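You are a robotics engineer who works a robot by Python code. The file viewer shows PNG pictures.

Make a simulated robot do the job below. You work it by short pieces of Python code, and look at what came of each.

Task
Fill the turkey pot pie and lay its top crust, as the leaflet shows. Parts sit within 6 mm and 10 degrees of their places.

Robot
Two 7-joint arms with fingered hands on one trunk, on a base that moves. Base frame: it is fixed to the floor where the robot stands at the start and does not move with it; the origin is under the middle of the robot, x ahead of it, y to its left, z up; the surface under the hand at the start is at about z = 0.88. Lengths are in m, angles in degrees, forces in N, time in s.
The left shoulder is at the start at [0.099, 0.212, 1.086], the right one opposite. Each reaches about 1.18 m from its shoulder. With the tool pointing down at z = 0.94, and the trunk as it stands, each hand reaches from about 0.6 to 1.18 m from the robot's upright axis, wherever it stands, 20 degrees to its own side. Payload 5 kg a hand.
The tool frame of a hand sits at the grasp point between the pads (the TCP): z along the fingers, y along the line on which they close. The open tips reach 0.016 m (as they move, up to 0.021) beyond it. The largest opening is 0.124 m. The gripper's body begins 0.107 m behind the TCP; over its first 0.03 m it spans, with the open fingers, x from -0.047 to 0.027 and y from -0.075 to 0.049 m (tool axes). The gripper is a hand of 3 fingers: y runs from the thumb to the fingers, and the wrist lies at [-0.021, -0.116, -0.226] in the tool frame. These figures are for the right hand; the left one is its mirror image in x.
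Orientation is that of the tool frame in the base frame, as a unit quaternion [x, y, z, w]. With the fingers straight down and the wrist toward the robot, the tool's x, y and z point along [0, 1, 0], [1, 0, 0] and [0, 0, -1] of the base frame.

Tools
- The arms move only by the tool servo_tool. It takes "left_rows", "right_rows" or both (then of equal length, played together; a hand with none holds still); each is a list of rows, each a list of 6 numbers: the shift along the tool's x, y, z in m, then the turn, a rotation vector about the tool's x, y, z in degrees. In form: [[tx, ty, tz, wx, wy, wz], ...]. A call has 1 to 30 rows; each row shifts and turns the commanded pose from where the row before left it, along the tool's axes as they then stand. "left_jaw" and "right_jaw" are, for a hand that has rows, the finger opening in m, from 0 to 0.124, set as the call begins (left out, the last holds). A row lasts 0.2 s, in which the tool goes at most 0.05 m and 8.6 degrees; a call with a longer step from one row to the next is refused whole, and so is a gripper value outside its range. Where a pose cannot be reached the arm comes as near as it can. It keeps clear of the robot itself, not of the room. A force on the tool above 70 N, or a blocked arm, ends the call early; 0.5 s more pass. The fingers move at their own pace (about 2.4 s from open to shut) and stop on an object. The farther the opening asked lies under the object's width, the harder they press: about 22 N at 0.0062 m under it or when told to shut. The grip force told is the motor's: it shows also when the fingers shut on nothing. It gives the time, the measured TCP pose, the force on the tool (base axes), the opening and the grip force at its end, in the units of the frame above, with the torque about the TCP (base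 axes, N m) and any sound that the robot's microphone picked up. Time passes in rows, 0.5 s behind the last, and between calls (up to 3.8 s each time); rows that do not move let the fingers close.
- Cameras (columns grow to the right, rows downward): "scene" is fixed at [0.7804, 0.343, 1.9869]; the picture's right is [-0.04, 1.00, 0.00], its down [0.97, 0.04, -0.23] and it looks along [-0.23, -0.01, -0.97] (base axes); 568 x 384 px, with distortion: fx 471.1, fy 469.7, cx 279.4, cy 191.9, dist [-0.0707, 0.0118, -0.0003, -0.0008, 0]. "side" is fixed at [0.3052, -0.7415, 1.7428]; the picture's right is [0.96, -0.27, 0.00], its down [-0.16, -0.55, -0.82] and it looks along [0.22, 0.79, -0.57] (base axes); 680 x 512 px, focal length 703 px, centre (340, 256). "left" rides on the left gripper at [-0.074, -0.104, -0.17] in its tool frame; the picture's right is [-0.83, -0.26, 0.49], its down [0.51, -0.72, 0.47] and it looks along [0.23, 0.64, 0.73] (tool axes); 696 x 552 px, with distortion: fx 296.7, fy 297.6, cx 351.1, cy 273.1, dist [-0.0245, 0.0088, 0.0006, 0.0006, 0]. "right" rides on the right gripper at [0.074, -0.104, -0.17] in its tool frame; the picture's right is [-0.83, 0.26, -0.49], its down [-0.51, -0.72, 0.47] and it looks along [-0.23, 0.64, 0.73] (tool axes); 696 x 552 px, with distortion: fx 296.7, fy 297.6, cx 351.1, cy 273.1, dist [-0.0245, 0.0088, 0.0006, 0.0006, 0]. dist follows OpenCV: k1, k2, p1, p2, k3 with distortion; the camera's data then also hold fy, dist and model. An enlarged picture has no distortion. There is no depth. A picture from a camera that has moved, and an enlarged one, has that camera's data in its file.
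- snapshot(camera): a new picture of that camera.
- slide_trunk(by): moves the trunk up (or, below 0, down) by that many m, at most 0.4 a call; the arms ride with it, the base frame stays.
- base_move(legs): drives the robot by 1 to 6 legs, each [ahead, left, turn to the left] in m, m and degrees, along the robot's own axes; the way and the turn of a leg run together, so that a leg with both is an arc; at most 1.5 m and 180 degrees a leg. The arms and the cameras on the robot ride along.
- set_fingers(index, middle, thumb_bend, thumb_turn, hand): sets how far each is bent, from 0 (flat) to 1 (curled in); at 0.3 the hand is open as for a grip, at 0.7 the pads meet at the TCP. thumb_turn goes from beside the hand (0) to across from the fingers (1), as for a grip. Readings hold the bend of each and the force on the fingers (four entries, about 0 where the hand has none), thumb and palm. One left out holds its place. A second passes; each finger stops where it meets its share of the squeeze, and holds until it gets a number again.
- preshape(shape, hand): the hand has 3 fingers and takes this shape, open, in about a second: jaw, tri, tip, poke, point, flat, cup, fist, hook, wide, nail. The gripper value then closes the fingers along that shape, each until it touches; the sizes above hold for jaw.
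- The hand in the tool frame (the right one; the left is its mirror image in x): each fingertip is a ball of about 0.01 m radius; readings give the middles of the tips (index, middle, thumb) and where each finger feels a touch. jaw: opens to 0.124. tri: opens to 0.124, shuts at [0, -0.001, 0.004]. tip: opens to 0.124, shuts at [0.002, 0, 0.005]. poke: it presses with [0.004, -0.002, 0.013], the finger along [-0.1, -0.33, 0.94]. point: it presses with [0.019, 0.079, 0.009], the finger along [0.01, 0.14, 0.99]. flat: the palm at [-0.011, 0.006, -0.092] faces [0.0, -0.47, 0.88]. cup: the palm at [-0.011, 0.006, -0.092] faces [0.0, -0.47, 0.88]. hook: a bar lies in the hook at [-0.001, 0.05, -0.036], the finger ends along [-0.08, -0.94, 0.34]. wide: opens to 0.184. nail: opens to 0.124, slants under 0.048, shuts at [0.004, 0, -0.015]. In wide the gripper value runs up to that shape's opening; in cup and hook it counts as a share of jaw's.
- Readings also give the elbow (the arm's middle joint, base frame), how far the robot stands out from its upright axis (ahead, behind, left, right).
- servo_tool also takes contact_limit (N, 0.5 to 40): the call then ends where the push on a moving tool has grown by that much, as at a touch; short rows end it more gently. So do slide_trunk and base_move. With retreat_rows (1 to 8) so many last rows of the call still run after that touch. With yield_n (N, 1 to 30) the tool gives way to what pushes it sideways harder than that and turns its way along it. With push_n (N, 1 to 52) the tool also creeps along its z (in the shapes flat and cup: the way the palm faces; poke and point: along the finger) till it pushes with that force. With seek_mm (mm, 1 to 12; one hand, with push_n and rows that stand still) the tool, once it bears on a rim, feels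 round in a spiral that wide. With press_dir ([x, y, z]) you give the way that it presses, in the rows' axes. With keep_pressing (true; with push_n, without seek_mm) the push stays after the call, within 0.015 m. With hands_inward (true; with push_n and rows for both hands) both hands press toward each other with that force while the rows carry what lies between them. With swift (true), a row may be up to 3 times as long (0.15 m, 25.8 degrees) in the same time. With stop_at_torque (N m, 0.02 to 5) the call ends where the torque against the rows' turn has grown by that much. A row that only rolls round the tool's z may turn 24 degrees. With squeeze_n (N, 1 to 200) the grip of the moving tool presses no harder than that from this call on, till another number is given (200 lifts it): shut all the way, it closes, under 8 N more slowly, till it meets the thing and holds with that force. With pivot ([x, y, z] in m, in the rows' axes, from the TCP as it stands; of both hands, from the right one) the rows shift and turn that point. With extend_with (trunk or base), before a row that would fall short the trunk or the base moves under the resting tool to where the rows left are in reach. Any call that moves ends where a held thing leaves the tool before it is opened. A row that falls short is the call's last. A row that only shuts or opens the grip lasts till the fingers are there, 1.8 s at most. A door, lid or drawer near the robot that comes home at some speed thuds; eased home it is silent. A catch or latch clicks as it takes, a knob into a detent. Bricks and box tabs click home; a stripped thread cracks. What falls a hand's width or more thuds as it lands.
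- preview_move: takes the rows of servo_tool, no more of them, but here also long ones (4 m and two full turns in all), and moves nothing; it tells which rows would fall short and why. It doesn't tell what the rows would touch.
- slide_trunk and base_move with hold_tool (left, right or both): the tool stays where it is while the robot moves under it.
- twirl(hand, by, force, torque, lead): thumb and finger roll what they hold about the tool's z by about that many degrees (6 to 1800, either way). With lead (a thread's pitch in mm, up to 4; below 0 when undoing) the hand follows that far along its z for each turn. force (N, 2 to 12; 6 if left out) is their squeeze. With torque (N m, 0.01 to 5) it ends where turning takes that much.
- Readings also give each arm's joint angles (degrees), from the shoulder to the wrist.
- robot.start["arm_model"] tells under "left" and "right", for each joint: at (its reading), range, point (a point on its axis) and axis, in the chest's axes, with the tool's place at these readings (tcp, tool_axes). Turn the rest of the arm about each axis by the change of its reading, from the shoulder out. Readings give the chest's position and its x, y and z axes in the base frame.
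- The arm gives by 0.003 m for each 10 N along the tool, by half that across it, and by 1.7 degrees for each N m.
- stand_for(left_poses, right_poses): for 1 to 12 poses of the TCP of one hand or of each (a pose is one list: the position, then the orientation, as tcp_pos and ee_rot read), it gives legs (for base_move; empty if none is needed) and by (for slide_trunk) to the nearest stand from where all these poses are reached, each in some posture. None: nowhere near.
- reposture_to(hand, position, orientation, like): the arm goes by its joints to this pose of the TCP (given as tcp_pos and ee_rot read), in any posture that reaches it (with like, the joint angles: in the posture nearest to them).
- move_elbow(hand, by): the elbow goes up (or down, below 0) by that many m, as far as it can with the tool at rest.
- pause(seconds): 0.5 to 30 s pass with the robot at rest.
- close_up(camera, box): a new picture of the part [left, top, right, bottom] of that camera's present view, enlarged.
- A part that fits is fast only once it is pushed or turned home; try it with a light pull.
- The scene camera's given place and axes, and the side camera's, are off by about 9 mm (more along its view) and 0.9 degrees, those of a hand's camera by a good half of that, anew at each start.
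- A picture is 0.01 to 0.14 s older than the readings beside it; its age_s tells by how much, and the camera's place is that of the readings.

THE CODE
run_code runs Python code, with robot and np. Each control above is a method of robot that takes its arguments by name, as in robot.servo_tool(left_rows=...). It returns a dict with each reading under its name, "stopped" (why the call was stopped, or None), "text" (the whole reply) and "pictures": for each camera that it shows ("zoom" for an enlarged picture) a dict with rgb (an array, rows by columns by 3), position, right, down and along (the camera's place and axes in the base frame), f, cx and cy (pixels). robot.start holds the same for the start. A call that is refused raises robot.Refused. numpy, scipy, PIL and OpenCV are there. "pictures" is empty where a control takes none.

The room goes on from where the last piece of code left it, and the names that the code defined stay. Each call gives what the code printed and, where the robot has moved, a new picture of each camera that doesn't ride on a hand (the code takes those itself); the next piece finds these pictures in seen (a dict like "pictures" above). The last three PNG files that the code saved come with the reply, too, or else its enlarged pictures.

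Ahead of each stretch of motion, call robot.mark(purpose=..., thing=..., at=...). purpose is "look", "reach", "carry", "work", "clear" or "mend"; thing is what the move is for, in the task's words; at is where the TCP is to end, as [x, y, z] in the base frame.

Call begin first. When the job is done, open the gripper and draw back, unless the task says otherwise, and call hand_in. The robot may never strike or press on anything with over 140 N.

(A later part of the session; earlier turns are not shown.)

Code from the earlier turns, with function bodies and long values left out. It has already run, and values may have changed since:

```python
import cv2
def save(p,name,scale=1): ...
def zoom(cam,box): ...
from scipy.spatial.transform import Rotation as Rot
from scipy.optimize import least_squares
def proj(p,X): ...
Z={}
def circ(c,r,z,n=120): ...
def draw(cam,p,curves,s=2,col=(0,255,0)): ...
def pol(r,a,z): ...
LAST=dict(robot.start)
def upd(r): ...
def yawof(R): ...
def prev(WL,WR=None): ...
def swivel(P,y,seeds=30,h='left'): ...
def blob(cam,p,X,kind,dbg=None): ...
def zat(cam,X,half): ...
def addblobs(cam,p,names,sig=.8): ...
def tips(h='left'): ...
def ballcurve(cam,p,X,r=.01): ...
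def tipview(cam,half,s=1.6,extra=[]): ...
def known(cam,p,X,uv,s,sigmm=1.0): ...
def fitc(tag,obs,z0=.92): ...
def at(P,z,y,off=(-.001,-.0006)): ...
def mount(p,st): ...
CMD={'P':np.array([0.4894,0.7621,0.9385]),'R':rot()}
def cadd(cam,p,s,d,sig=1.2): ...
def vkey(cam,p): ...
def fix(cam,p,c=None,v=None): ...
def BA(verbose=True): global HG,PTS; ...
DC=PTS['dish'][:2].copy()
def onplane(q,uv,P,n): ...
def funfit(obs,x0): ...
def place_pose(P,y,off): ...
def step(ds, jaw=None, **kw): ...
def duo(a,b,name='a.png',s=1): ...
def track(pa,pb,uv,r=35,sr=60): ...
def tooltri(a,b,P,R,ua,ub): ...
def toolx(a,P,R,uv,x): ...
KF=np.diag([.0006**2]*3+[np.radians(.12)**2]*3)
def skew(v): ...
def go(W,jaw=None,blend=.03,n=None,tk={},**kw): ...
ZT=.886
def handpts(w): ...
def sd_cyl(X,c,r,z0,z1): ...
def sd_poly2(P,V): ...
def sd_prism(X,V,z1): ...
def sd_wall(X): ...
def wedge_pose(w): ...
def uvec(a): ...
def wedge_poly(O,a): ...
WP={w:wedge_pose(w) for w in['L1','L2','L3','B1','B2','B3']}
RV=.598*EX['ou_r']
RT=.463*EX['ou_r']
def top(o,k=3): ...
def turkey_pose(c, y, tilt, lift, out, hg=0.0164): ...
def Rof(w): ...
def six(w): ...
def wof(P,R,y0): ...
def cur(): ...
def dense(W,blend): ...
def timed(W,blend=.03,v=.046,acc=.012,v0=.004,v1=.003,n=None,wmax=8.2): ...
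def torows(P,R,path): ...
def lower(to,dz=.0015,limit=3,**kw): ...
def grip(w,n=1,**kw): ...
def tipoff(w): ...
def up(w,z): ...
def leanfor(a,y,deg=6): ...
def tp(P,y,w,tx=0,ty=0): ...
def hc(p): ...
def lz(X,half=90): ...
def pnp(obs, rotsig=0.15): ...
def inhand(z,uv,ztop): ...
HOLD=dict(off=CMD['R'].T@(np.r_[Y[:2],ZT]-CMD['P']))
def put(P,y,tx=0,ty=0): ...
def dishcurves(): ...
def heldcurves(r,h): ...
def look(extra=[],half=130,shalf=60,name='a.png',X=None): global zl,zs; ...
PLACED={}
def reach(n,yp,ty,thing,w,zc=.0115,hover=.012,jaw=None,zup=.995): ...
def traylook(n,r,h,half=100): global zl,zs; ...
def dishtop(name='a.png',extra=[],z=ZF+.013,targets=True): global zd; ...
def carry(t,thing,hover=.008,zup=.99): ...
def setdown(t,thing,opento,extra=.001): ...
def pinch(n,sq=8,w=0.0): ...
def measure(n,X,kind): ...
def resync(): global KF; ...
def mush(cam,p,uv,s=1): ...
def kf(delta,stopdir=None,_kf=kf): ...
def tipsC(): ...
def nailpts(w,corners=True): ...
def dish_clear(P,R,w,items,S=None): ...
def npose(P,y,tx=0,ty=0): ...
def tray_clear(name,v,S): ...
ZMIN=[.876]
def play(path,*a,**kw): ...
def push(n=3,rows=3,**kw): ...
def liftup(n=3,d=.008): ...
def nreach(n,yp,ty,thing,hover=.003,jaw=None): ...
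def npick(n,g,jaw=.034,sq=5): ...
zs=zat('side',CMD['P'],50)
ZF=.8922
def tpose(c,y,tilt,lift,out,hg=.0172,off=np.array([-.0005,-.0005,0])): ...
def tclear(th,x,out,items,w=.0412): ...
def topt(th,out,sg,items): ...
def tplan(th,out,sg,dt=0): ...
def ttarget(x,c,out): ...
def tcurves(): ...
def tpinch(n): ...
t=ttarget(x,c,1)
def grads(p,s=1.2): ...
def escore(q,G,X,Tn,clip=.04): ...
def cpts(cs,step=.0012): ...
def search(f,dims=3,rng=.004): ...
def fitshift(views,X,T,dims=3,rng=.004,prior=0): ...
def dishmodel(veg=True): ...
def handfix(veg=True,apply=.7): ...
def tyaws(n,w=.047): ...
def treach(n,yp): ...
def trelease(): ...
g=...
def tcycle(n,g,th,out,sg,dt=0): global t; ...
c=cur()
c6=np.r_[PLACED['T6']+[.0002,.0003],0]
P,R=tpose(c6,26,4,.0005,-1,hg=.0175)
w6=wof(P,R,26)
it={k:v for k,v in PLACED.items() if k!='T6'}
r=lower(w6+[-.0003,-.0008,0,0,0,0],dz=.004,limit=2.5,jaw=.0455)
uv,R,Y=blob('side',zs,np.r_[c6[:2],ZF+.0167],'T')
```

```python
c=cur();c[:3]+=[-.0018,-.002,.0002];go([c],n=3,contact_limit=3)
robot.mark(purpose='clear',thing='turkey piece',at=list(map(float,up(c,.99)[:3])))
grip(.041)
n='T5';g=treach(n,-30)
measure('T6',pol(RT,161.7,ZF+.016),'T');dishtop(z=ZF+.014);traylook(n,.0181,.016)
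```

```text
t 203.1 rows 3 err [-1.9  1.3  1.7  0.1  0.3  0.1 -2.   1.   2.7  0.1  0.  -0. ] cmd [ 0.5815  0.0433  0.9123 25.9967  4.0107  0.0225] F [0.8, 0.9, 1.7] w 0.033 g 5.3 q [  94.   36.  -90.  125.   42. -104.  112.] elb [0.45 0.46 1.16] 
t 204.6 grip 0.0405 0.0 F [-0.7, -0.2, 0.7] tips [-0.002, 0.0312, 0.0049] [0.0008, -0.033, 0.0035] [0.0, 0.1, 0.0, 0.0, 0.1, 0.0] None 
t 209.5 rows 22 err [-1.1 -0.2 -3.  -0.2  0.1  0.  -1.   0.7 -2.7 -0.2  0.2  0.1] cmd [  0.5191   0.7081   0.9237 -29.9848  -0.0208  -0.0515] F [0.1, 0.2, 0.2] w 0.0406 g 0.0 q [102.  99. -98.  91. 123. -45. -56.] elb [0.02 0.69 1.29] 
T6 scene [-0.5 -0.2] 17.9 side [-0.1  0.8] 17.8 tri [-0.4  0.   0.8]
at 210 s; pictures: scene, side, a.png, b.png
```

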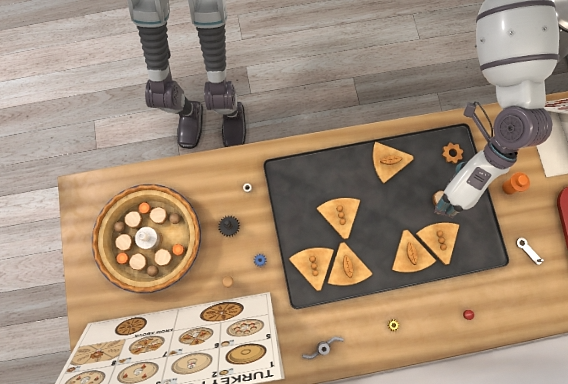

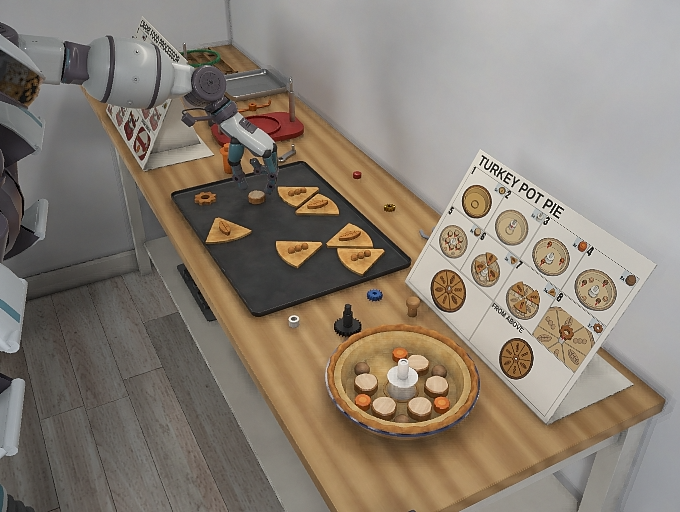

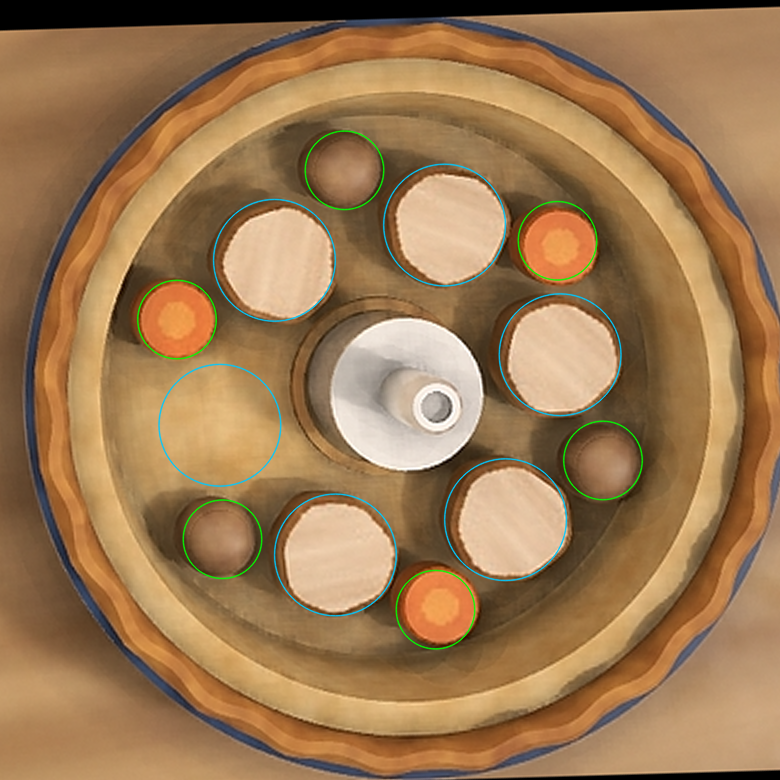

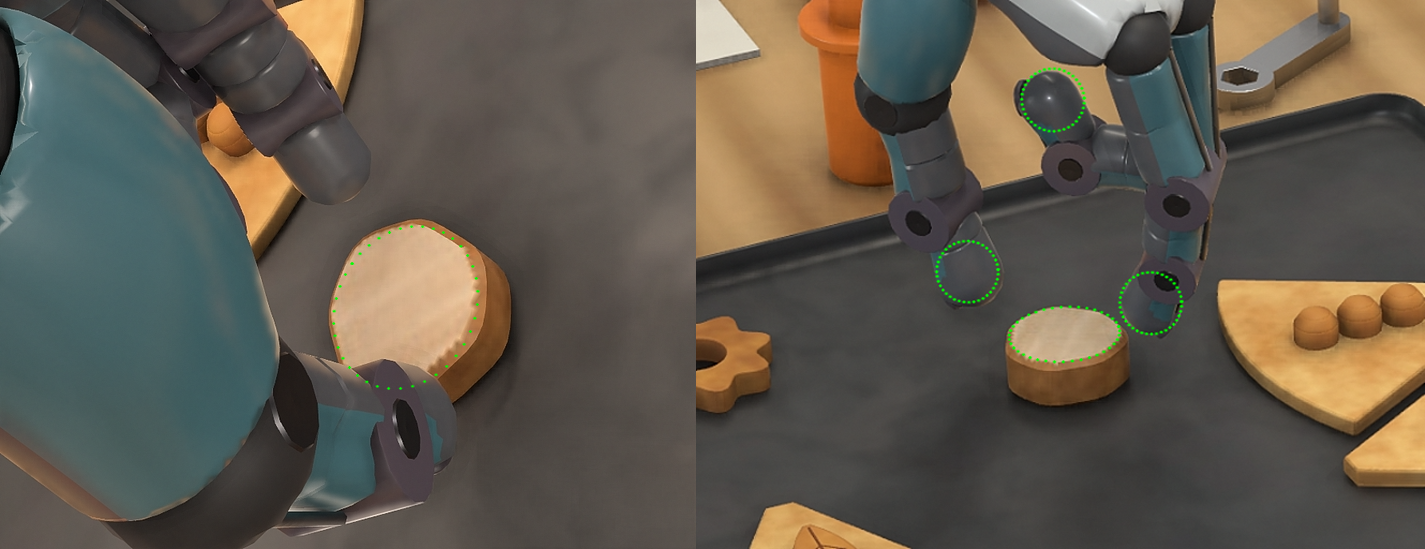

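```python
for sg in(1,-1): tplan(101.7,-1,sg)
go([g+[0,0,.0005,0,0,0]],jaw=.048,n=4);tpinch(n)
```

```text
101.7 [-39.5   3.    0.8   1.1   2.5] wall:-0.2 T4:-0.2 disc:-0.2 body:1.6
101.7 [-119.4    1.3   -0.6   -1.     6. ] wall:1.5 C2:1.5 disc:1.5 T6:1.6
t 210.7 rows 4 err [-0.6  0.  -1.4 -0.2  0.   0.  -1.3 -0.3  1.  -0.2  0.1  0. ] cmd [  0.5192   0.708    0.9032 -29.9899  -0.0002  -0.0155] F [-0.6, 0.2, -1.4] w 0.0452 g 0.1 q [ 101.   98. -100.   90.  125.  -43.  -58.] elb [0.03 0.69 1.29] 
t 212.0 grip 0.0366 7.8 F [0.0, 0.5, -0.7] tips [-0.0007, 0.0255, 0.0045] [-0.0009, -0.0289, 0.0035] [6.2, 0.0, 0.1, 0.0, 6.2, 0.1] [[-0.0005, 0.019, 0.0046], None, [-0.0011, -0.0197, 0.0032]] 
planned off [-0.4 -0.3 17.2]
seen off [-0.5  0.1  1.2] 17.7
at 212 s; pictures: scene, side, 499_zoom.png
```

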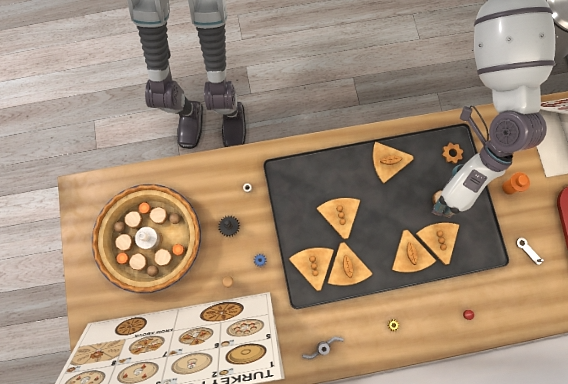

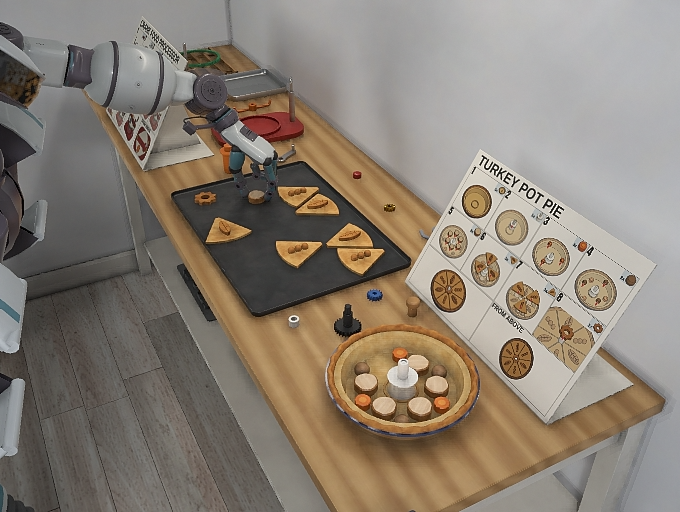

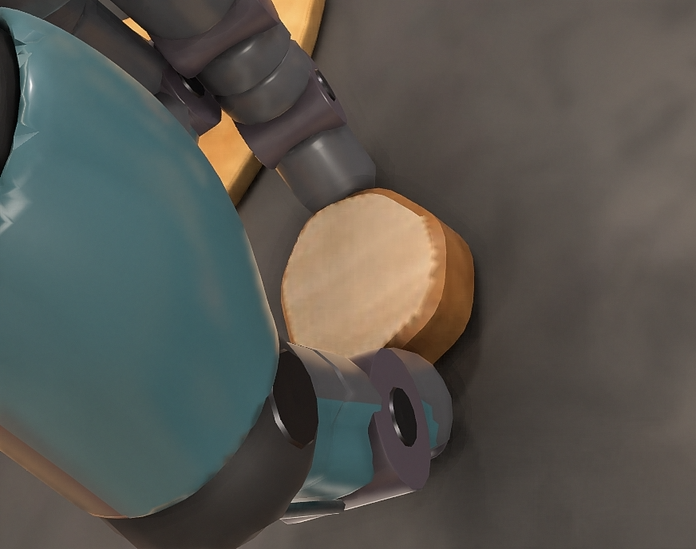

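```python
best=None
for yy in np.arange(-124,-112,1.):
  for tl in(2,3,4,5):
    for dr in(-.8,-.4,0,.4):
      for dt in(-1.2,-.8,-.4):
        x=np.array([yy,tl,dr,dt,2.]);o,c,P,R=tclear(101.7,x,-1,PLACED,w=.0405);s=min(o.values())
        if best is None or s>best[0]: best=(s,x,c,top(o,6))
_,x,c,s=best;print(x,s)
t=ttarget(x,c,-1);carry(t,'turkey piece',hover=.019)
look(tcurves(),name='c.png');d=handfix(apply=0)
if np.abs(d[:2]).max()<.002:
    lower(t,dz=.003,limit=2.2);look(tcurves(),name='a.png');d=handfix(apply=0);print(LAST['left_finger forces'],LAST['left_touch'])
```

```text
[-118.     3.     0.    -1.2    2. ] T6:0.3 wall:0.6 disc:0.7 C2:0.9 body:2.4 piece-C2:2.6
t 216.9 rows 21 err [ 0.8  0.8  1.4 -0.2 -0.  -0.1 -1.6  1.3  1.2 -0.2  0.  -0.2] cmd [   0.6228    0.0787    0.9318 -118.0145    2.9796    0.0136] F [-0.8, -0.9, -0.1] w 0.0366 g 7.9 q [104.  43. -93. 100. 114. -67. -69.] elb [0.43 0.51 1.23] 
hand offset [-0.25  2.75  1.5 ] 348
at 217 s; pictures: scene, side, c.png
```

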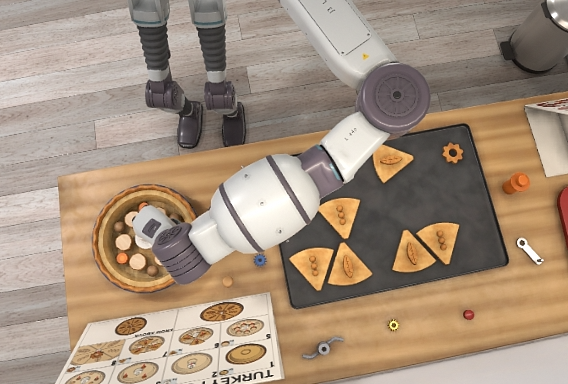

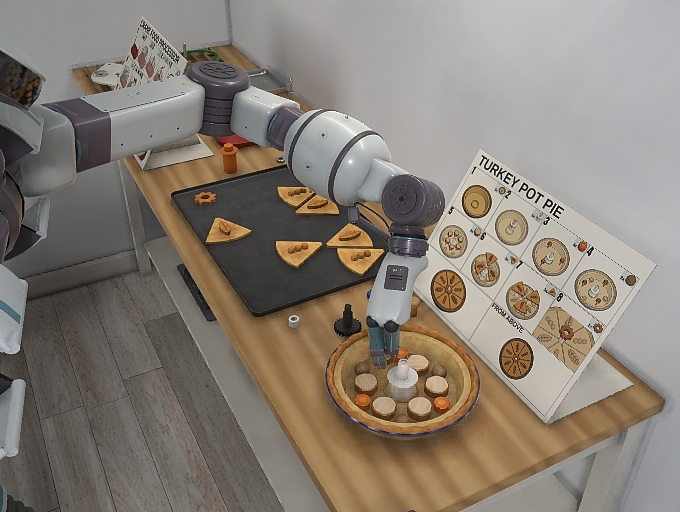

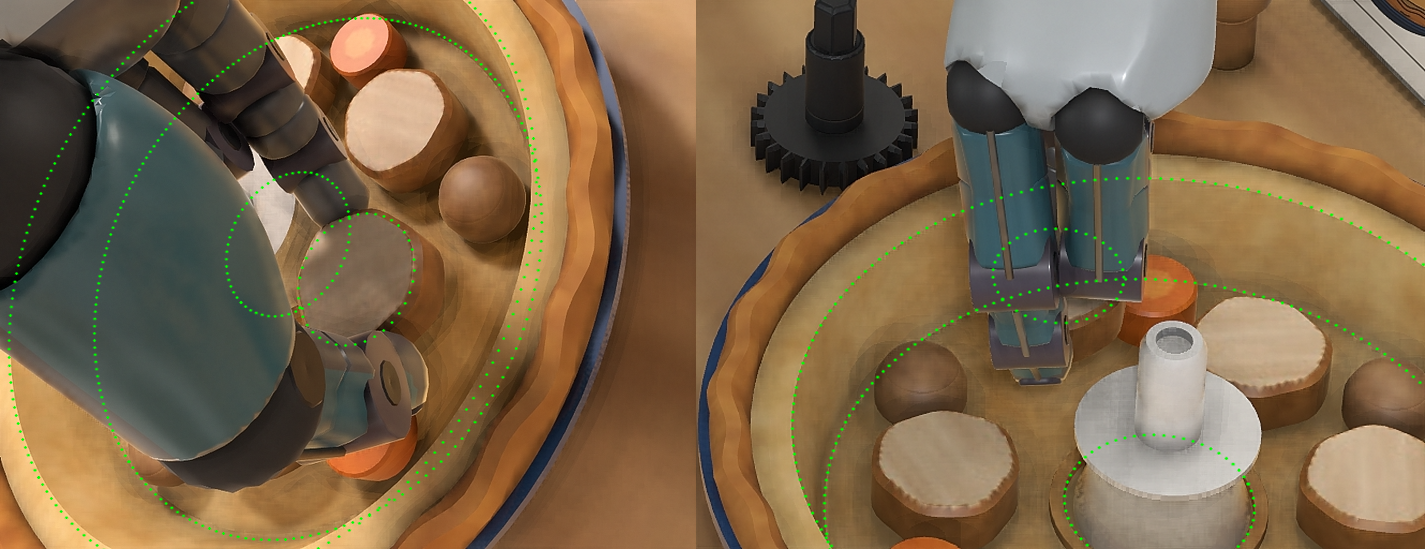

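```python
lower(up(t,t[2]+.008)+[0,-.001,0,0,0,0],dz=.003,limit=2.2);look(tcurves(),name='c.png');d=handfix(apply=0)
e=CMD['P']-d-t[:3];print('true-target',e*1000)
t2=t.copy();t2[:3]=t[:3]+np.clip(d,-.002,.002)*.8
lower(t2,dz=.002,limit=2.2);look(tcurves(),name='a.png');d=handfix(apply=0);print(LAST['left_finger forces'],LAST['left_touch'],(CMD['P']-d-t[:3])*1000)
```

```text
t 218.2 rows 4 err [ 1.8  0.8 -2.  -0.   0.1 -0.1 -0.  -1.1 -0.3 -0.2  0.1 -0.2] cmd [   0.6231    0.0775    0.9202 -118.0053    2.9958   -0.0045] F [0.5, 0.0, 0.2] w 0.0366 g 7.7 q [103.  43. -93. 100. 113. -67. -69.] elb [0.43 0.51 1.22] 
hand offset [-0.    1.    1.25] 286
true-target [ 0.13215742 -0.02573982  9.04296904]
t 219.6 rows 5 err [-0.6  0.1  0.2 -0.1  0.1 -0.1 -1.8  0.1  0.3 -0.2  0.1 -0.2] cmd [   0.6227    0.0777    0.9115 -118.0158    2.9856   -0.0012] F [-0.3, 0.2, -0.3] w 0.0366 g 8.1 q [102.  43. -93. 100. 113. -66. -70.] elb [0.42 0.51 1.22] 
hand offset [-1.5  1.  -0. ] 286
[6.5, 0.1, 0.0, 0.0, 6.5, 0.1] [[-0.0011, 0.0189, 0.0056], None, [-0.0007, -0.0216, 0.0044]] [-1.72808869  0.19612347 -0.93455109]
at 220 s; pictures: scene, side, c.png, a.png
```

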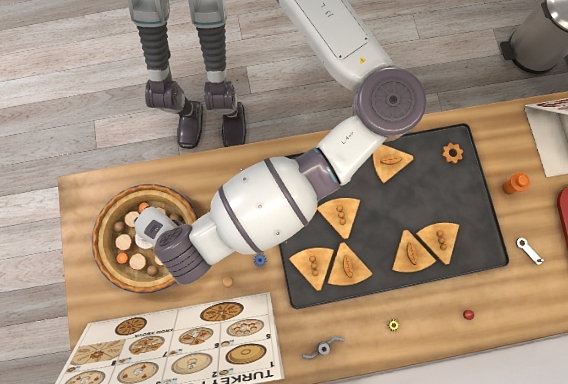

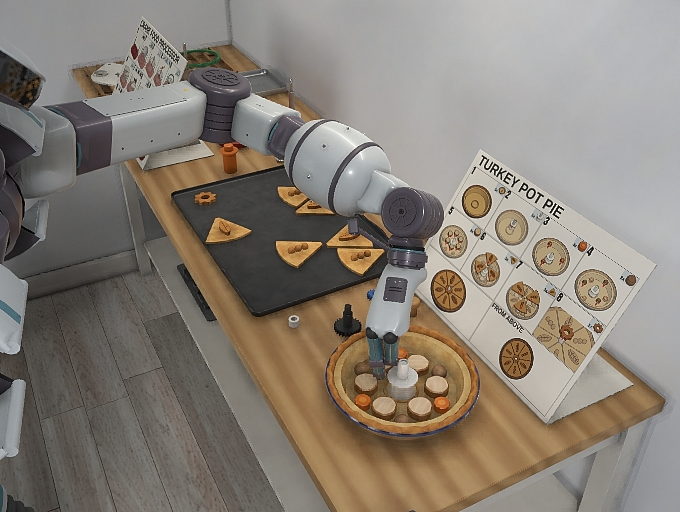

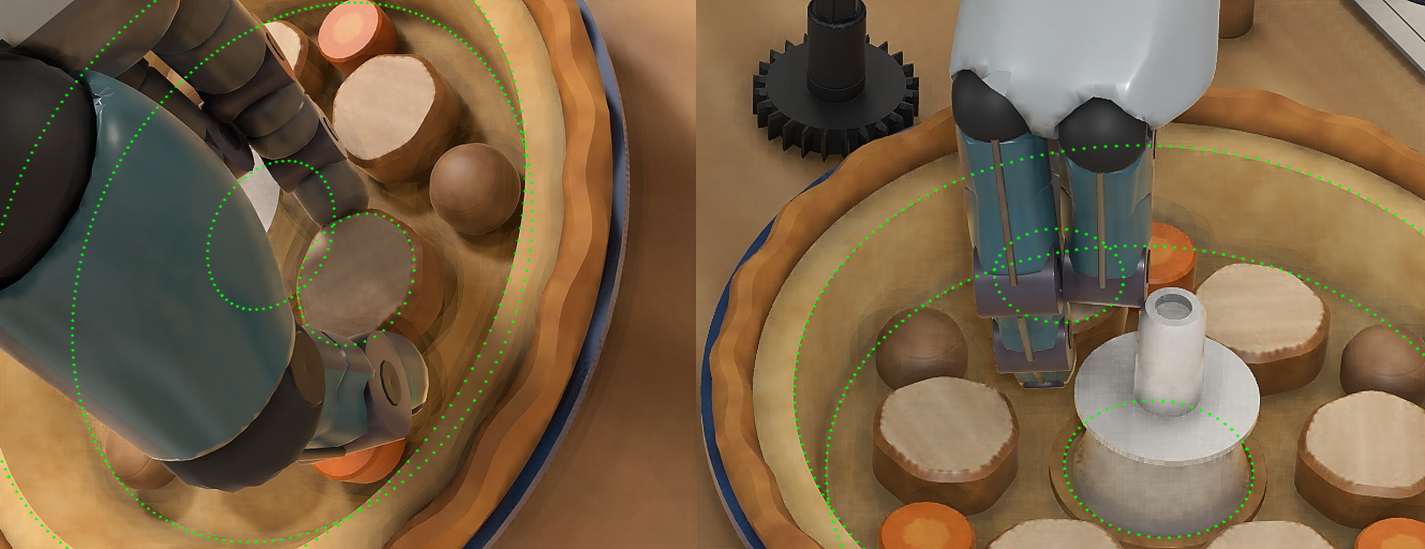

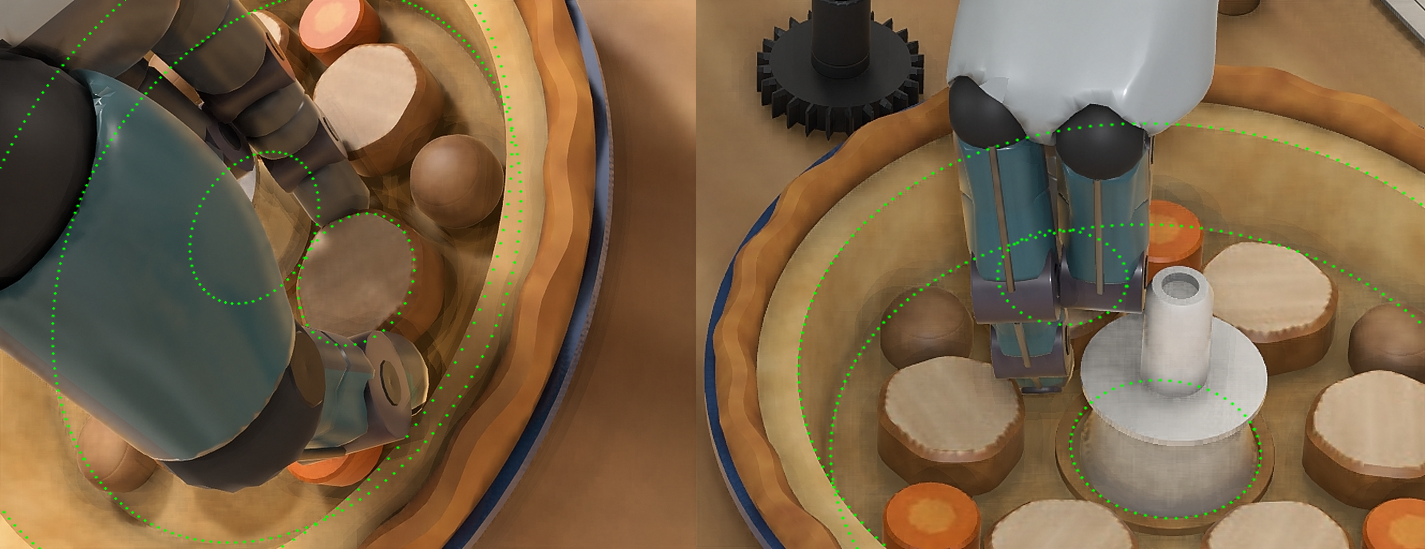

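```python
robot.mark(purpose='clear',thing='turkey piece',at=list(map(float,up(t,.99)[:3])))
grip(.0402)
def wgrip(n,yp,dz=0,r=.068):
    O,a=WP[n][:2];return npose(np.r_[O+r*uvec(a),ZT+.005+.0055+dz],yp)
g=wgrip('L1',WP['L1'][1]-90);print(g)
robot.mark(purpose='reach',thing='leaf crust wedge',at=list(map(float,g[:3])))
c=cur();go([up(c,.94),up(c,1.0),up(g,.99),up(g,.95)],blend=[.003,.015,.02])
r=upd(robot.preshape(shape='nail',hand='left'));ZMIN[0]=.88
measure('T5',pol(RT,101.7,ZF+.016),'T')
for k,a in[('T1',-78.3),('T2',-18.3),('T3',221.7),('T4',41.7),('T6',161.7)]: measure(k,pol(RT,a,ZF+.016),'T')
for k,a in[('C1',191.7),('C2',71.7),('C3',-48.3)]: measure(k,pol(RV,a,ZF+.0135),'C')
dishtop(z=ZF+.014);save(zoom('side',[315,315,490,445]),'b.png',1.5)
```

```text
t 220.2 grip 0.0385 0.0 F [0.2, -0.1, -0.9] tips [-0.0011, 0.0282, 0.0056] [0.0002, -0.0311, 0.0035] [0.6, 0.0, 0.0, 0.0, 0.3, 0.1] [[-0.0012, 0.024, 0.0043], None, [-0.0007, -0.021, 0.0046]] 
[  0.6869292    0.48339065   0.8865     -77.21295705   0.           0.        ]
t 223.9 rows 16 err [ 0.2  0.  -0.8 -0.1 -0.  -0.  -1.4 -2.7 -0.1 -0.3  0.   0. ] cmd [  0.6868   0.4832   0.9499 -77.2127  -0.0157  -0.0057] F [-0.7, -0.5, -0.3] w 0.0405 g 0.2 q [102.  70. -89.  82. 124. -68. -76.] elb [0.25 0.65 1.25] 
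T5 scene [-0.5 -1.5] 17.9 side [-0.2 -0.7] 17.8 tri [-0.4 -1.4  0.7]
T1 scene [-1.1  0.3] 17.9 side [-0.9  1.3] 17.8 tri [-1.1  0.6  0.7]
T2 scene [-0.6 -1.3] 17.9 side [-0.3 -0.5] 17.8 tri [-0.5 -1.1  0.6]
T3 scene [-0.7 -1.6] 17.9 side [-0.2 -0.5] 17.8 tri [-0.5 -1.3  0.9]
T4 scene [-0.9 -1.3] 17.9 side [-5.1 -1.5] 19.9 tri [-2.7 -0.9 -1.4]
T6 scene [-0.7 -0.4] 17.9 side [-0.3  0.6] 17.8 tri [-0.6 -0.2  0.8]
C1 scene [ 0.9 -1.8] 6.0 side [ 1.2 -1.1] 6.0 tri [ 1.  -1.6  0.5]
C2 scene [-0.3 -0. ] 6.0 side [-0.3  0.1] 6.0 tri [-0.3  0.   0.1]
C3 scene [-2.2 -1.1] 6.0 side [-2.2 -0.8] 6.0 tri [-2.3 -1.   0.2]
at 225 s; pictures: scene, side, a.png, b.png
```

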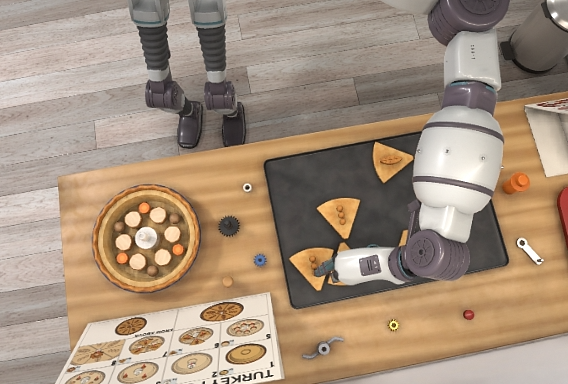

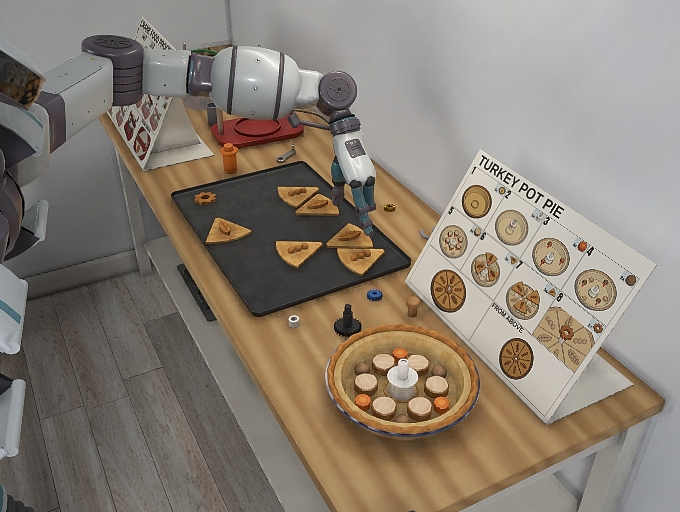

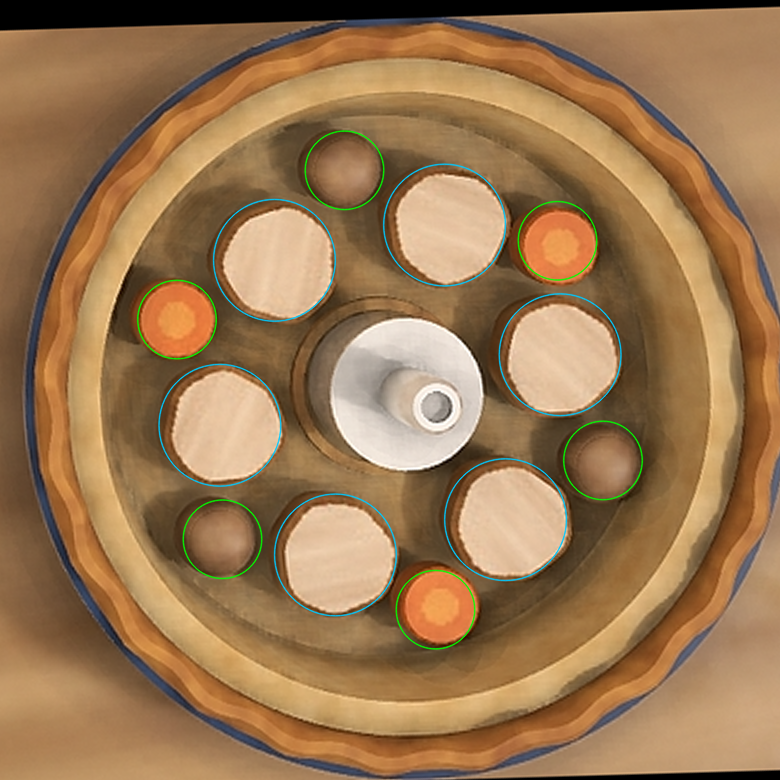

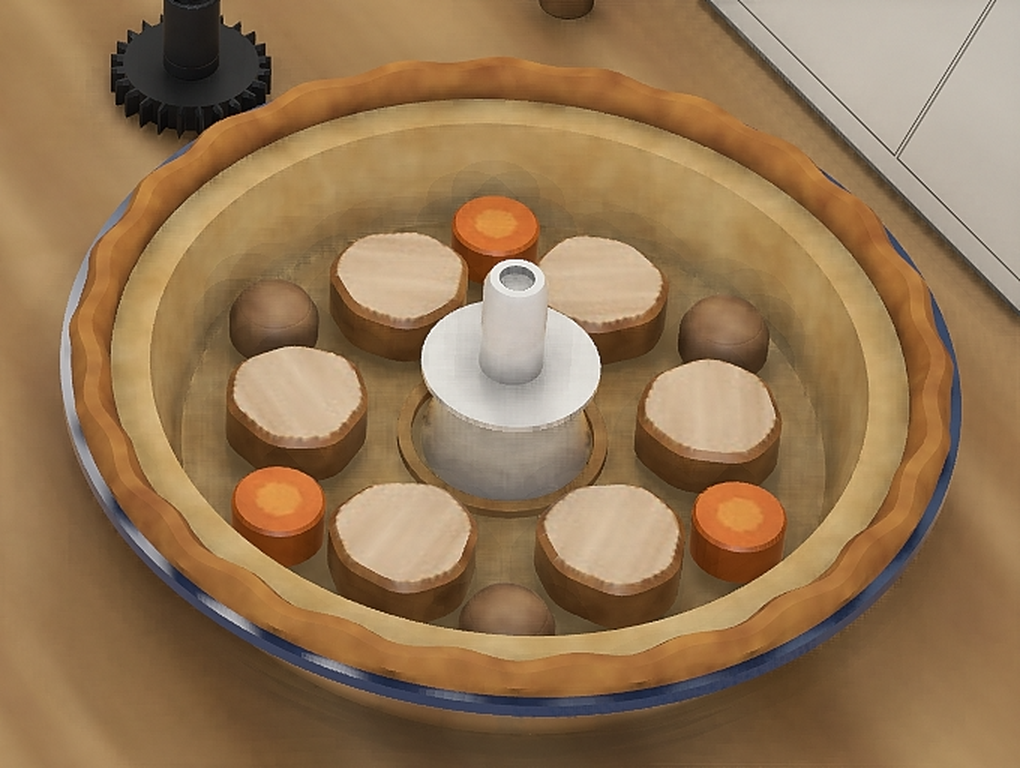

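```python
WS=dict(xt=.0106,R=.1081,g=.0018,h=.005)
def wedge_edges(step=.0015):
    xt,R,g=WS['xt'],WS['R'],WS['g'];k=np.tan(np.pi/6)
    xc=least_squares(lambda x:np.hypot(x,x*k-g)-R,.09).x[0];am=np.arctan2(xc*k-g,xc);P=[];N=[]
    for s in(1,-1):
        for x in np.arange(xt+.001,xc-.001,step*.866): P.append((x,s*(x*k-g)));N.append((-.5,s*.866))
    for a in np.arange(-am+.01,am-.01,step/R): P.append((R*np.cos(a),R*np.sin(a)));N.append((np.cos(a),np.sin(a)))
    for y in np.linspace(-.0033,.0033,6): P.append((xt,y));N.append((-1,0))
    return np.c_[P,np.zeros(len(P))],np.c_[N,np.zeros(len(P))]
WE,WN=wedge_edges()
def wR(v): return Rot.from_euler('z',v[3]).as_matrix()@Rot.from_rotvec([v[4],v[5],0]).as_matrix()
GC=np.array([.068,0,0])
def wpts(v,top=True):  # v: x,y,z of the underside at r=68 mm, direction, roll, pitch (rad)
    return v[:3]+(WE-GC+[0,0,WS['h']-.0003 if top else .0003])@wR(v).T
def wfit(views,v0,sig,rngs=(3.,1.5,.8),verbose=True,bg='dark'):
    v=np.array(v0,float);Q=[fix(c,p) for c,p in views];IM=[cv2.GaussianBlur(p['rgb'].astype(np.float32),(0,0),.8) for c,p in views]
    for rg in rngs:
        M=[]
        for q,im in zip(Q,IM):
            Nw=WN@wR(v).T;front=np.einsum('ij,ij->i',Nw,q['position']-wpts(v))>0   # silhouette: underside edge where the side faces the camera
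            X=np.where(front[:,None],wpts(v,False),wpts(v));uv=proj(q,X);Tn=np.cross([0,0,1.],Nw)
            t=proj(q,X+Tn*1e-4)-uv;t/=np.linalg.norm(t,axis=1,keepdims=True);nn=np.c_[t[:,1],-t[:,0]];nn*=np.sign(np.einsum('ij,ij->i',nn,proj(q,X+Nw*1e-4)-uv))[:,None]
            ppm=q['f']/((X-q['position'])@q['along']).mean()/1000;s=np.arange(-rg*ppm-4,rg*ppm+4.01,.5)
            S=(uv[:,None]+s[None,:,None]*nn[:,None]).astype(np.float32);pr=cv2.remap(im,S[...,0],S[...,1],cv2.INTER_LINEAR)
            ins=(S[...,0].min(1)>1)&(S[...,1].min(1)>1)&(S[...,0].max(1)<im.shape[1]-2)&(S[...,1].max(1)<im.shape[0]-2)
            ch=pr[...,0]-pr[...,2];e=ch[:,2:-6]+ch[:,:-8]-ch[:,6:-2]-ch[:,8:];sm=s[4:-4]
            k=np.argmax(e,1);i=np.arange(len(k));inner=pr[i,np.maximum(k-2,0)];outer=pr[i,np.minimum(k+10,len(s)-1)]
            ok=ins&(e[i,k]>30)&(k>0)&(k<len(sm)-1)&(inner[:,0]>inner[:,2]*1.5)
            if bg=='dark': ok&=(outer.max(1)<125)&(outer[:,0]<outer[:,2]*1.45)&(outer[:,0]>outer[:,2]*.8)
            M.append((q,front[ok],ok,uv[ok]+sm[k[ok],None]*nn[ok],nn[ok],ppm))
        def res(w): return np.concatenate([np.einsum('ij,ij->i',proj(q,np.where(fr[:,None],wpts(w,False)[ok],wpts(w)[ok]))-m,nn)/ppm/.25 for q,fr,ok,m,nn,ppm in M if ok.any()]+[(w-v0)/sig*3])
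        s=least_squares(res,v,loss='cauchy',x_scale=sig);v=s.x
    if verbose: print('wfit n',[int(m[2].sum()) for m in M],'rms %.2f'%(np.median(np.abs(s.fun[:-6]))*.25),'d',np.round((v-v0)[:3]*1000,1),np.round(np.degrees((v-v0)[3:]),2))
    return v
def wv(O,a,z): return np.r_[O+.068*uvec(a),z,np.radians(a),0,0]
FLAT=np.array([.004,.004,.0002,.05,.001,.001])
WV={}
for n,k in[('L1','s_t3'),('L2','s_t3'),('B1','s_t3'),('B2','s_t3'),('B3','s_t3')]:
    WV[n]=wfit([('scene',Z[k]),('side',Z['d_4'])],wv(WP[n][0]+.0005*uvec(WP[n][1]),WP[n][1],ZT),FLAT)
zz=zat('scene',np.r_[WP['L3'][0]+.06*uvec(-80),.89],50)
WV['L3']=wfit([('scene',zz),('side',Z['d_t1'])],wv(WP['L3'][0]+.0005*uvec(-80),WP['L3'][1],ZT),FLAT)
zl=lz(WV['L1'][:3],140);v=wfit([('left',zl)],WV['L1'],np.array([.004,.004,.002,.05,.001,.001]))
duo(draw('left',zl,[wpts(v),wpts(v,False)],1),draw('scene',zz,[wpts(WV['L3'])],1))
```

```text
wfit n [204, 149] rms 0.04 d [0.1 0.2 0.6] [0.01 0.23 0.4 ]
wfit n [204, 154] rms 0.09 d [ 0.   0.5 -0.4] [-0.31  0.67 -0.63]
wfit n [203, 189] rms 0.09 d [-0.2  0.4  0.2] [ 0.11 -1.27  0.  ]
wfit n [204, 71] rms 0.04 d [0.1 0.  0. ] [ 0.   -0.01  0.82]
wfit n [158, 123] rms 0.09 d [0.  0.3 0.3] [-0.27 -0.78  0.34]
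wfit n [201, 152] rms 0.06 d [ 0.1 -0.   1. ] [-0.02 -0.89  0.  ]
wfit n [114] rms 0.06 d [-0.9  2.3  1.1] [-0.22 -0.   -0.  ]
at 225 s; pictures: a.png
```

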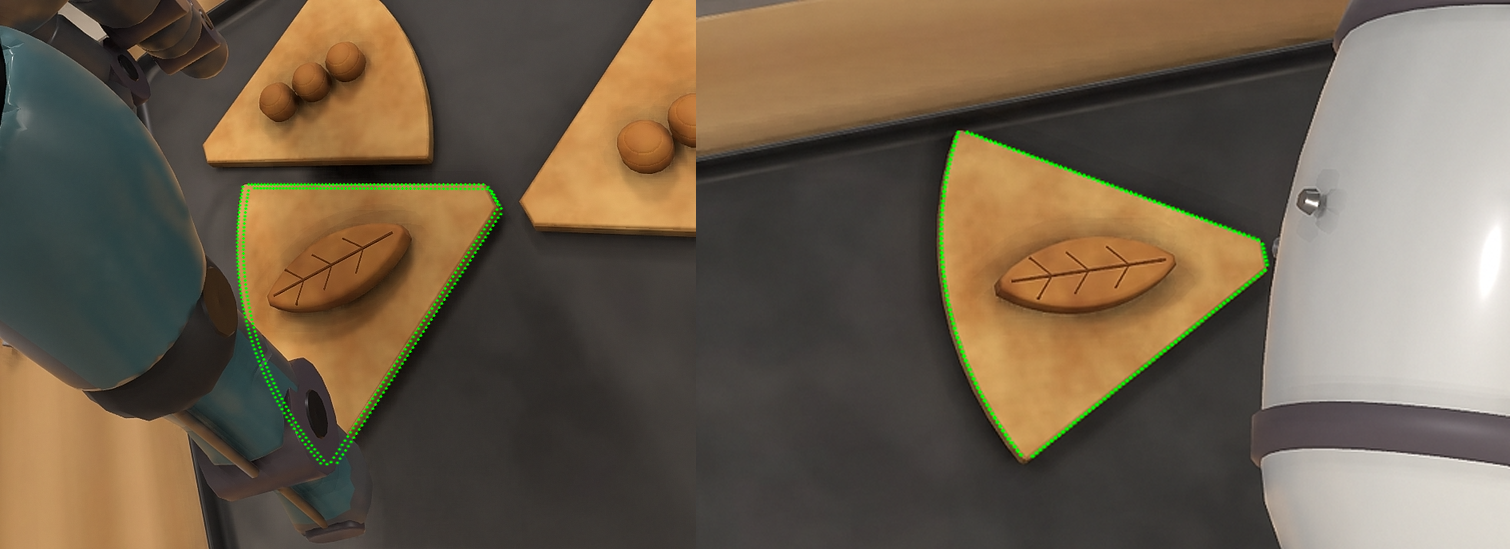

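```python
def wfit(views,v0,sig,rngs=(3.,1.5,.8),verbose=True,bg='dark'):
    v=np.array(v0,float);Q=[fix(c,p) for c,p in views];IM=[cv2.GaussianBlur(p['rgb'].astype(np.float32),(0,0),.8) for c,p in views]
    for rg in rngs:
        M=[]
        for q,im in zip(Q,IM):
            Nw=WN@wR(v).T;front=np.einsum('ij,ij->i',Nw,q['position']-wpts(v))>0
            X=np.where(front[:,None],wpts(v,False),wpts(v));uv=proj(q,X);Tn=np.cross([0,0,1.],Nw)
            t=proj(q,X+Tn*1e-4)-uv;t/=np.linalg.norm(t,axis=1,keepdims=True);nn=np.c_[t[:,1],-t[:,0]];nn*=np.sign(np.einsum('ij,ij->i',nn,proj(q,X+Nw*1e-4)-uv))[:,None]
            ppm=q['f']/((X-q['position'])@q['along']).mean()/1000;s=np.arange(-rg*ppm-4,rg*ppm+4.01,.5)
            S=(uv[:,None]+s[None,:,None]*nn[:,None]).astype(np.float32);pr=cv2.remap(im,S[...,0],S[...,1],cv2.INTER_LINEAR)
            ins=(S[...,0].min(1)>1)&(S[...,1].min(1)>1)&(S[...,0].max(1)<im.shape[1]-2)&(S[...,1].max(1)<im.shape[0]-2)
            ch=pr[...,0]-pr[...,2];e=ch[:,2:-6]+ch[:,:-8]-ch[:,6:-2]-ch[:,8:];sm=s[4:-4]
            k=np.argmax(e,1);i=np.arange(len(k));inner=pr[i,np.maximum(k-2,0)];outer=pr[i,np.minimum(k+10,len(s)-1)]
            ok=ins&(e[i,k]>30)&(k>0)&(k<len(sm)-1)&(inner[:,0]>inner[:,2]*1.5)
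            if bg=='dark': ok&=(outer.max(1)<125)&(outer[:,0]<outer[:,2]*1.45)&(outer[:,0]>outer[:,2]*.8)
            M.append((q,front[ok],ok,uv[ok]+sm[k[ok],None]*nn[ok],nn[ok],ppm))
        def dat(w): return np.concatenate([np.einsum('ij,ij->i',proj(q,np.where(fr[:,None],wpts(w,False)[ok],wpts(w)[ok]))-m,nn)/ppm/.25 for q,fr,ok,m,nn,ppm in M if ok.any()]+[np.zeros(1)])
        def res(w): d=dat(w);return np.r_[np.sign(d)*np.sqrt(np.log1p(d*d)),(w-v0)/sig*3]
        v=least_squares(res,v,x_scale=sig).x
    if verbose: print('wfit n',[int(m[2].sum()) for m in M],'med %.2f'%(np.median(np.abs(dat(v)))*.25),'d',np.round((v-v0)[:3]*1000,1),np.round(np.degrees((v-v0)[3:]),2))
    return v
for n in WV:
    v0=WV[n].copy();v0[2]=ZT+.0002;v0[4:]=0
    WV[n]=wfit([('scene',zz if n=='L3' else Z['s_t3'])],v0,np.array([.004,.004,.00005,.05,.0003,.0003]),verbose=False)
def wgrip(n,side,dz=0,r=.0685):
    v=WV[n];y=np.degrees(v[3])+side*90;y=(y+170)%360-170;return npose(np.r_[v[:2]+(r-.068)*uvec(np.degrees(v[3])),ZT+.005+.0135+dz],y)
n='L1';g=wgrip(n,-1);g[2]=.8865;print(g)
go([up(g,g[2]+.004)],jaw=.031,n=12)
print(LAST['left_fingertips'])
zl=lz(WV[n][:3],150);v=wfit([('left',zl)],WV[n],np.array([.004,.004,.002,.05,.001,.001]));zs=zat('side',WV[n][:3],50)
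duo(draw('left',zl,[wpts(v)],1),draw('side',zs,[ballcurve('side',zs,X) for X in tipsC()],1))
```

```text
[  0.68798393   0.48384039   0.8865     -77.32918806   0.           0.        ]
t 227.5 rows 12 err [ 0.  -1.   0.6 -0.1 -0.   0.1 -0.9 -1.4  0.2 -0.2  0.1  0.1] cmd [  0.6879   0.4837   0.8905 -77.3242  -0.0082  -0.0063] F [0.4, 0.1, 0.0] w 0.0318 g 0.1 q [ 97.  69. -90.  79. 125. -64. -80.] elb [0.26 0.65 1.23] 
[[-0.0046, 0.0253, -0.0147], [0.0131, -0.0049, -0.0563], [-0.0024, -0.0259, -0.0163]]
wfit n [49] med 0.04 d [-0.9  1.   0.1] [-0.02 -0.   -0.  ]
at 228 s; pictures: scene, side, a.png
```

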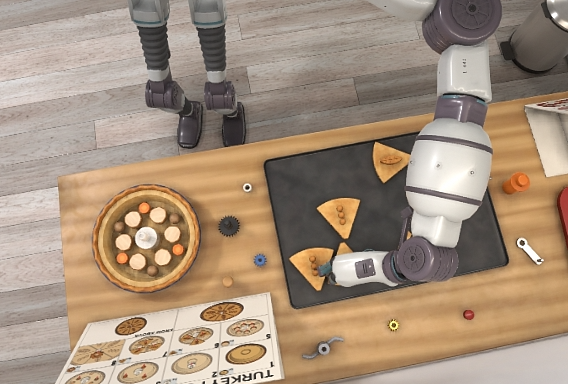

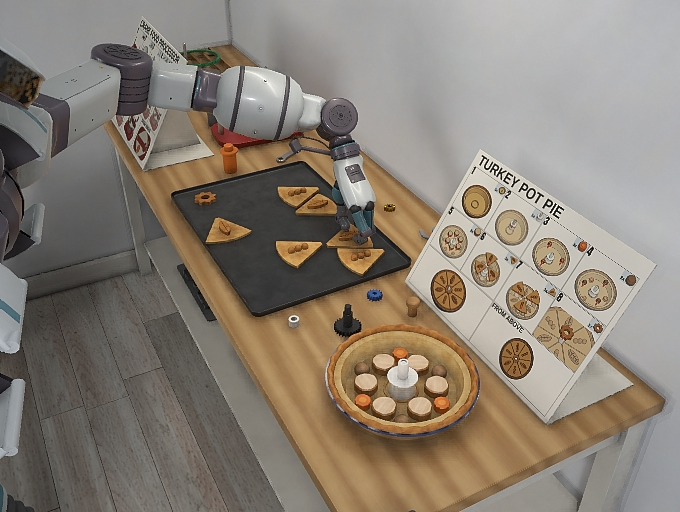

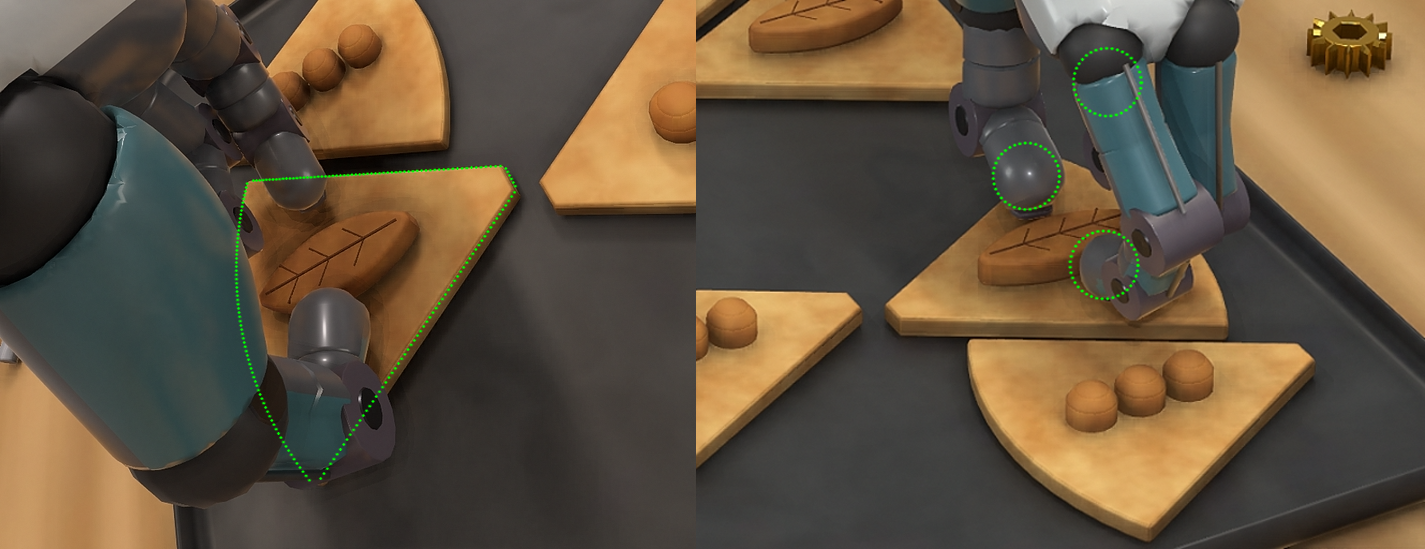

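```python
def vrel(v): return CMD['R'].T@(v[:3]-CMD['P']),CMD['R'].T@wR(v)
def vabs(rel,P=None,R=None):
    P=CMD['P'] if P is None else P;R=CMD['R'] if R is None else R
    M=R@rel[1];a=np.arctan2(M[1,0],M[0,0]);rv=Rot.from_matrix(Rot.from_euler('z',-a).as_matrix()@M).as_rotvec();return np.r_[P+R@rel[0],a,rv[:2]]
def wpick(n,sq=7):
    push(3,rows=3);r=push(3,rows=1,left_jaw=0.0,squeeze_n=sq)
    zl=lz(WV[n][:3],150);v=wfit([('left',zl)],WV[n],np.array([.004,.004,.001,.05,.001,.001]));HOLD['rel']=vrel(v)
    robot.mark(purpose='carry',thing=('leaf' if n[0]=='L' else 'berry')+' crust wedge',at=[*map(float,DC),.925])
    r=liftup();assert not r['stopped']
def wlook(views=('left','side'),name='a.png',bg='dark',fit=True):
    global zl,zs
    v=vabs(HOLD['rel']);zl=lz(v[:3],170);zs=zat('side',v[:3],60)
    if fit:
        v=wfit([(c,{'left':zl,'side':zs}[c]) for c in views],v,np.array([.003,.003,.002,.04,.03,.03]),bg=bg);print(' tilt',np.round(np.degrees(v[4:]),2))
    duo(draw('left',zl,[wpts(v)[::2]],1),draw('side',zs,[wpts(v)[::2]],1),name);return v
wpick(n)
v1=wlook(('left',),'b.png');v2=wlook(('side',),'b.png');v=wlook()
```

```text
t 228.5 push tcp [0.6891, 0.4835, 0.8878] dz -3.3 w 0.0318 0.1 F [-0.2, 0.0, -0.5] [0.15, 0.13, 0.13] tips [-0.0046, 0.0253, -0.0147] [-0.0024, -0.0259, -0.0163] [0.1, 0.0, 0.1, 0.1, 0.0, 0.0] None  []
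t 230.4 push tcp [0.6891, 0.4837, 0.8875] dz -0.3 w 0.0156 6.7 F [-0.5, 0.2, 3.7] None tips [-0.0066, 0.0169, -0.013] [-0.0033, -0.0207, -0.0165] [6.5, 0.1, 0.0, 0.1, 6.5, 0.0] [[-0.0064, 0.0086, -0.014], None, [-0.0033, -0.0135, -0.0138]]  []
wfit n [58] med 0.11 d [-1.2  0.4  0.4] [-0.75 -0.   -0.  ]
t 231.4 rows 3 err [ 0.6  1.2 -2.1  0.   0.   0.1 -0.5 -0.2 -2.5 -0.2 -0.1 -0. ] cmd [  0.6877   0.4837   0.9101 -77.3065  -0.026    0.0009] F [0.4, 0.3, -0.7] w 0.0124 g 7.3 q [ 98.  69. -89.  80. 125. -65. -79.] elb [0.25 0.64 1.24] 
  tips [-0.006, 0.0143, -0.0144] [-0.0034, -0.0206, -0.0158] [5.1, 0.0, 0.1, 0.1, 5.6, 0.0] [[-0.0042, 0.0078, -0.0084], None, [-0.0029, -0.0143, -0.0053]]
wfit n [38] med 0.12 d [-0.9  3.5  0.8] [-0.49 -1.26 -1.27]
 tilt [-1.26 -1.27]
wfit n [35] med 0.14 d [-0.6 -2.2 -1.5] [0.68 0.06 0.12]
 tilt [0.05 0.11]
wfit n [36, 34] med 0.21 d [ 0.4  0.8 -4.2] [ 0.49 -0.22 -1.33]
 tilt [-0.22 -1.34]
at 231 s; pictures: scene, side, b.png, a.png
```

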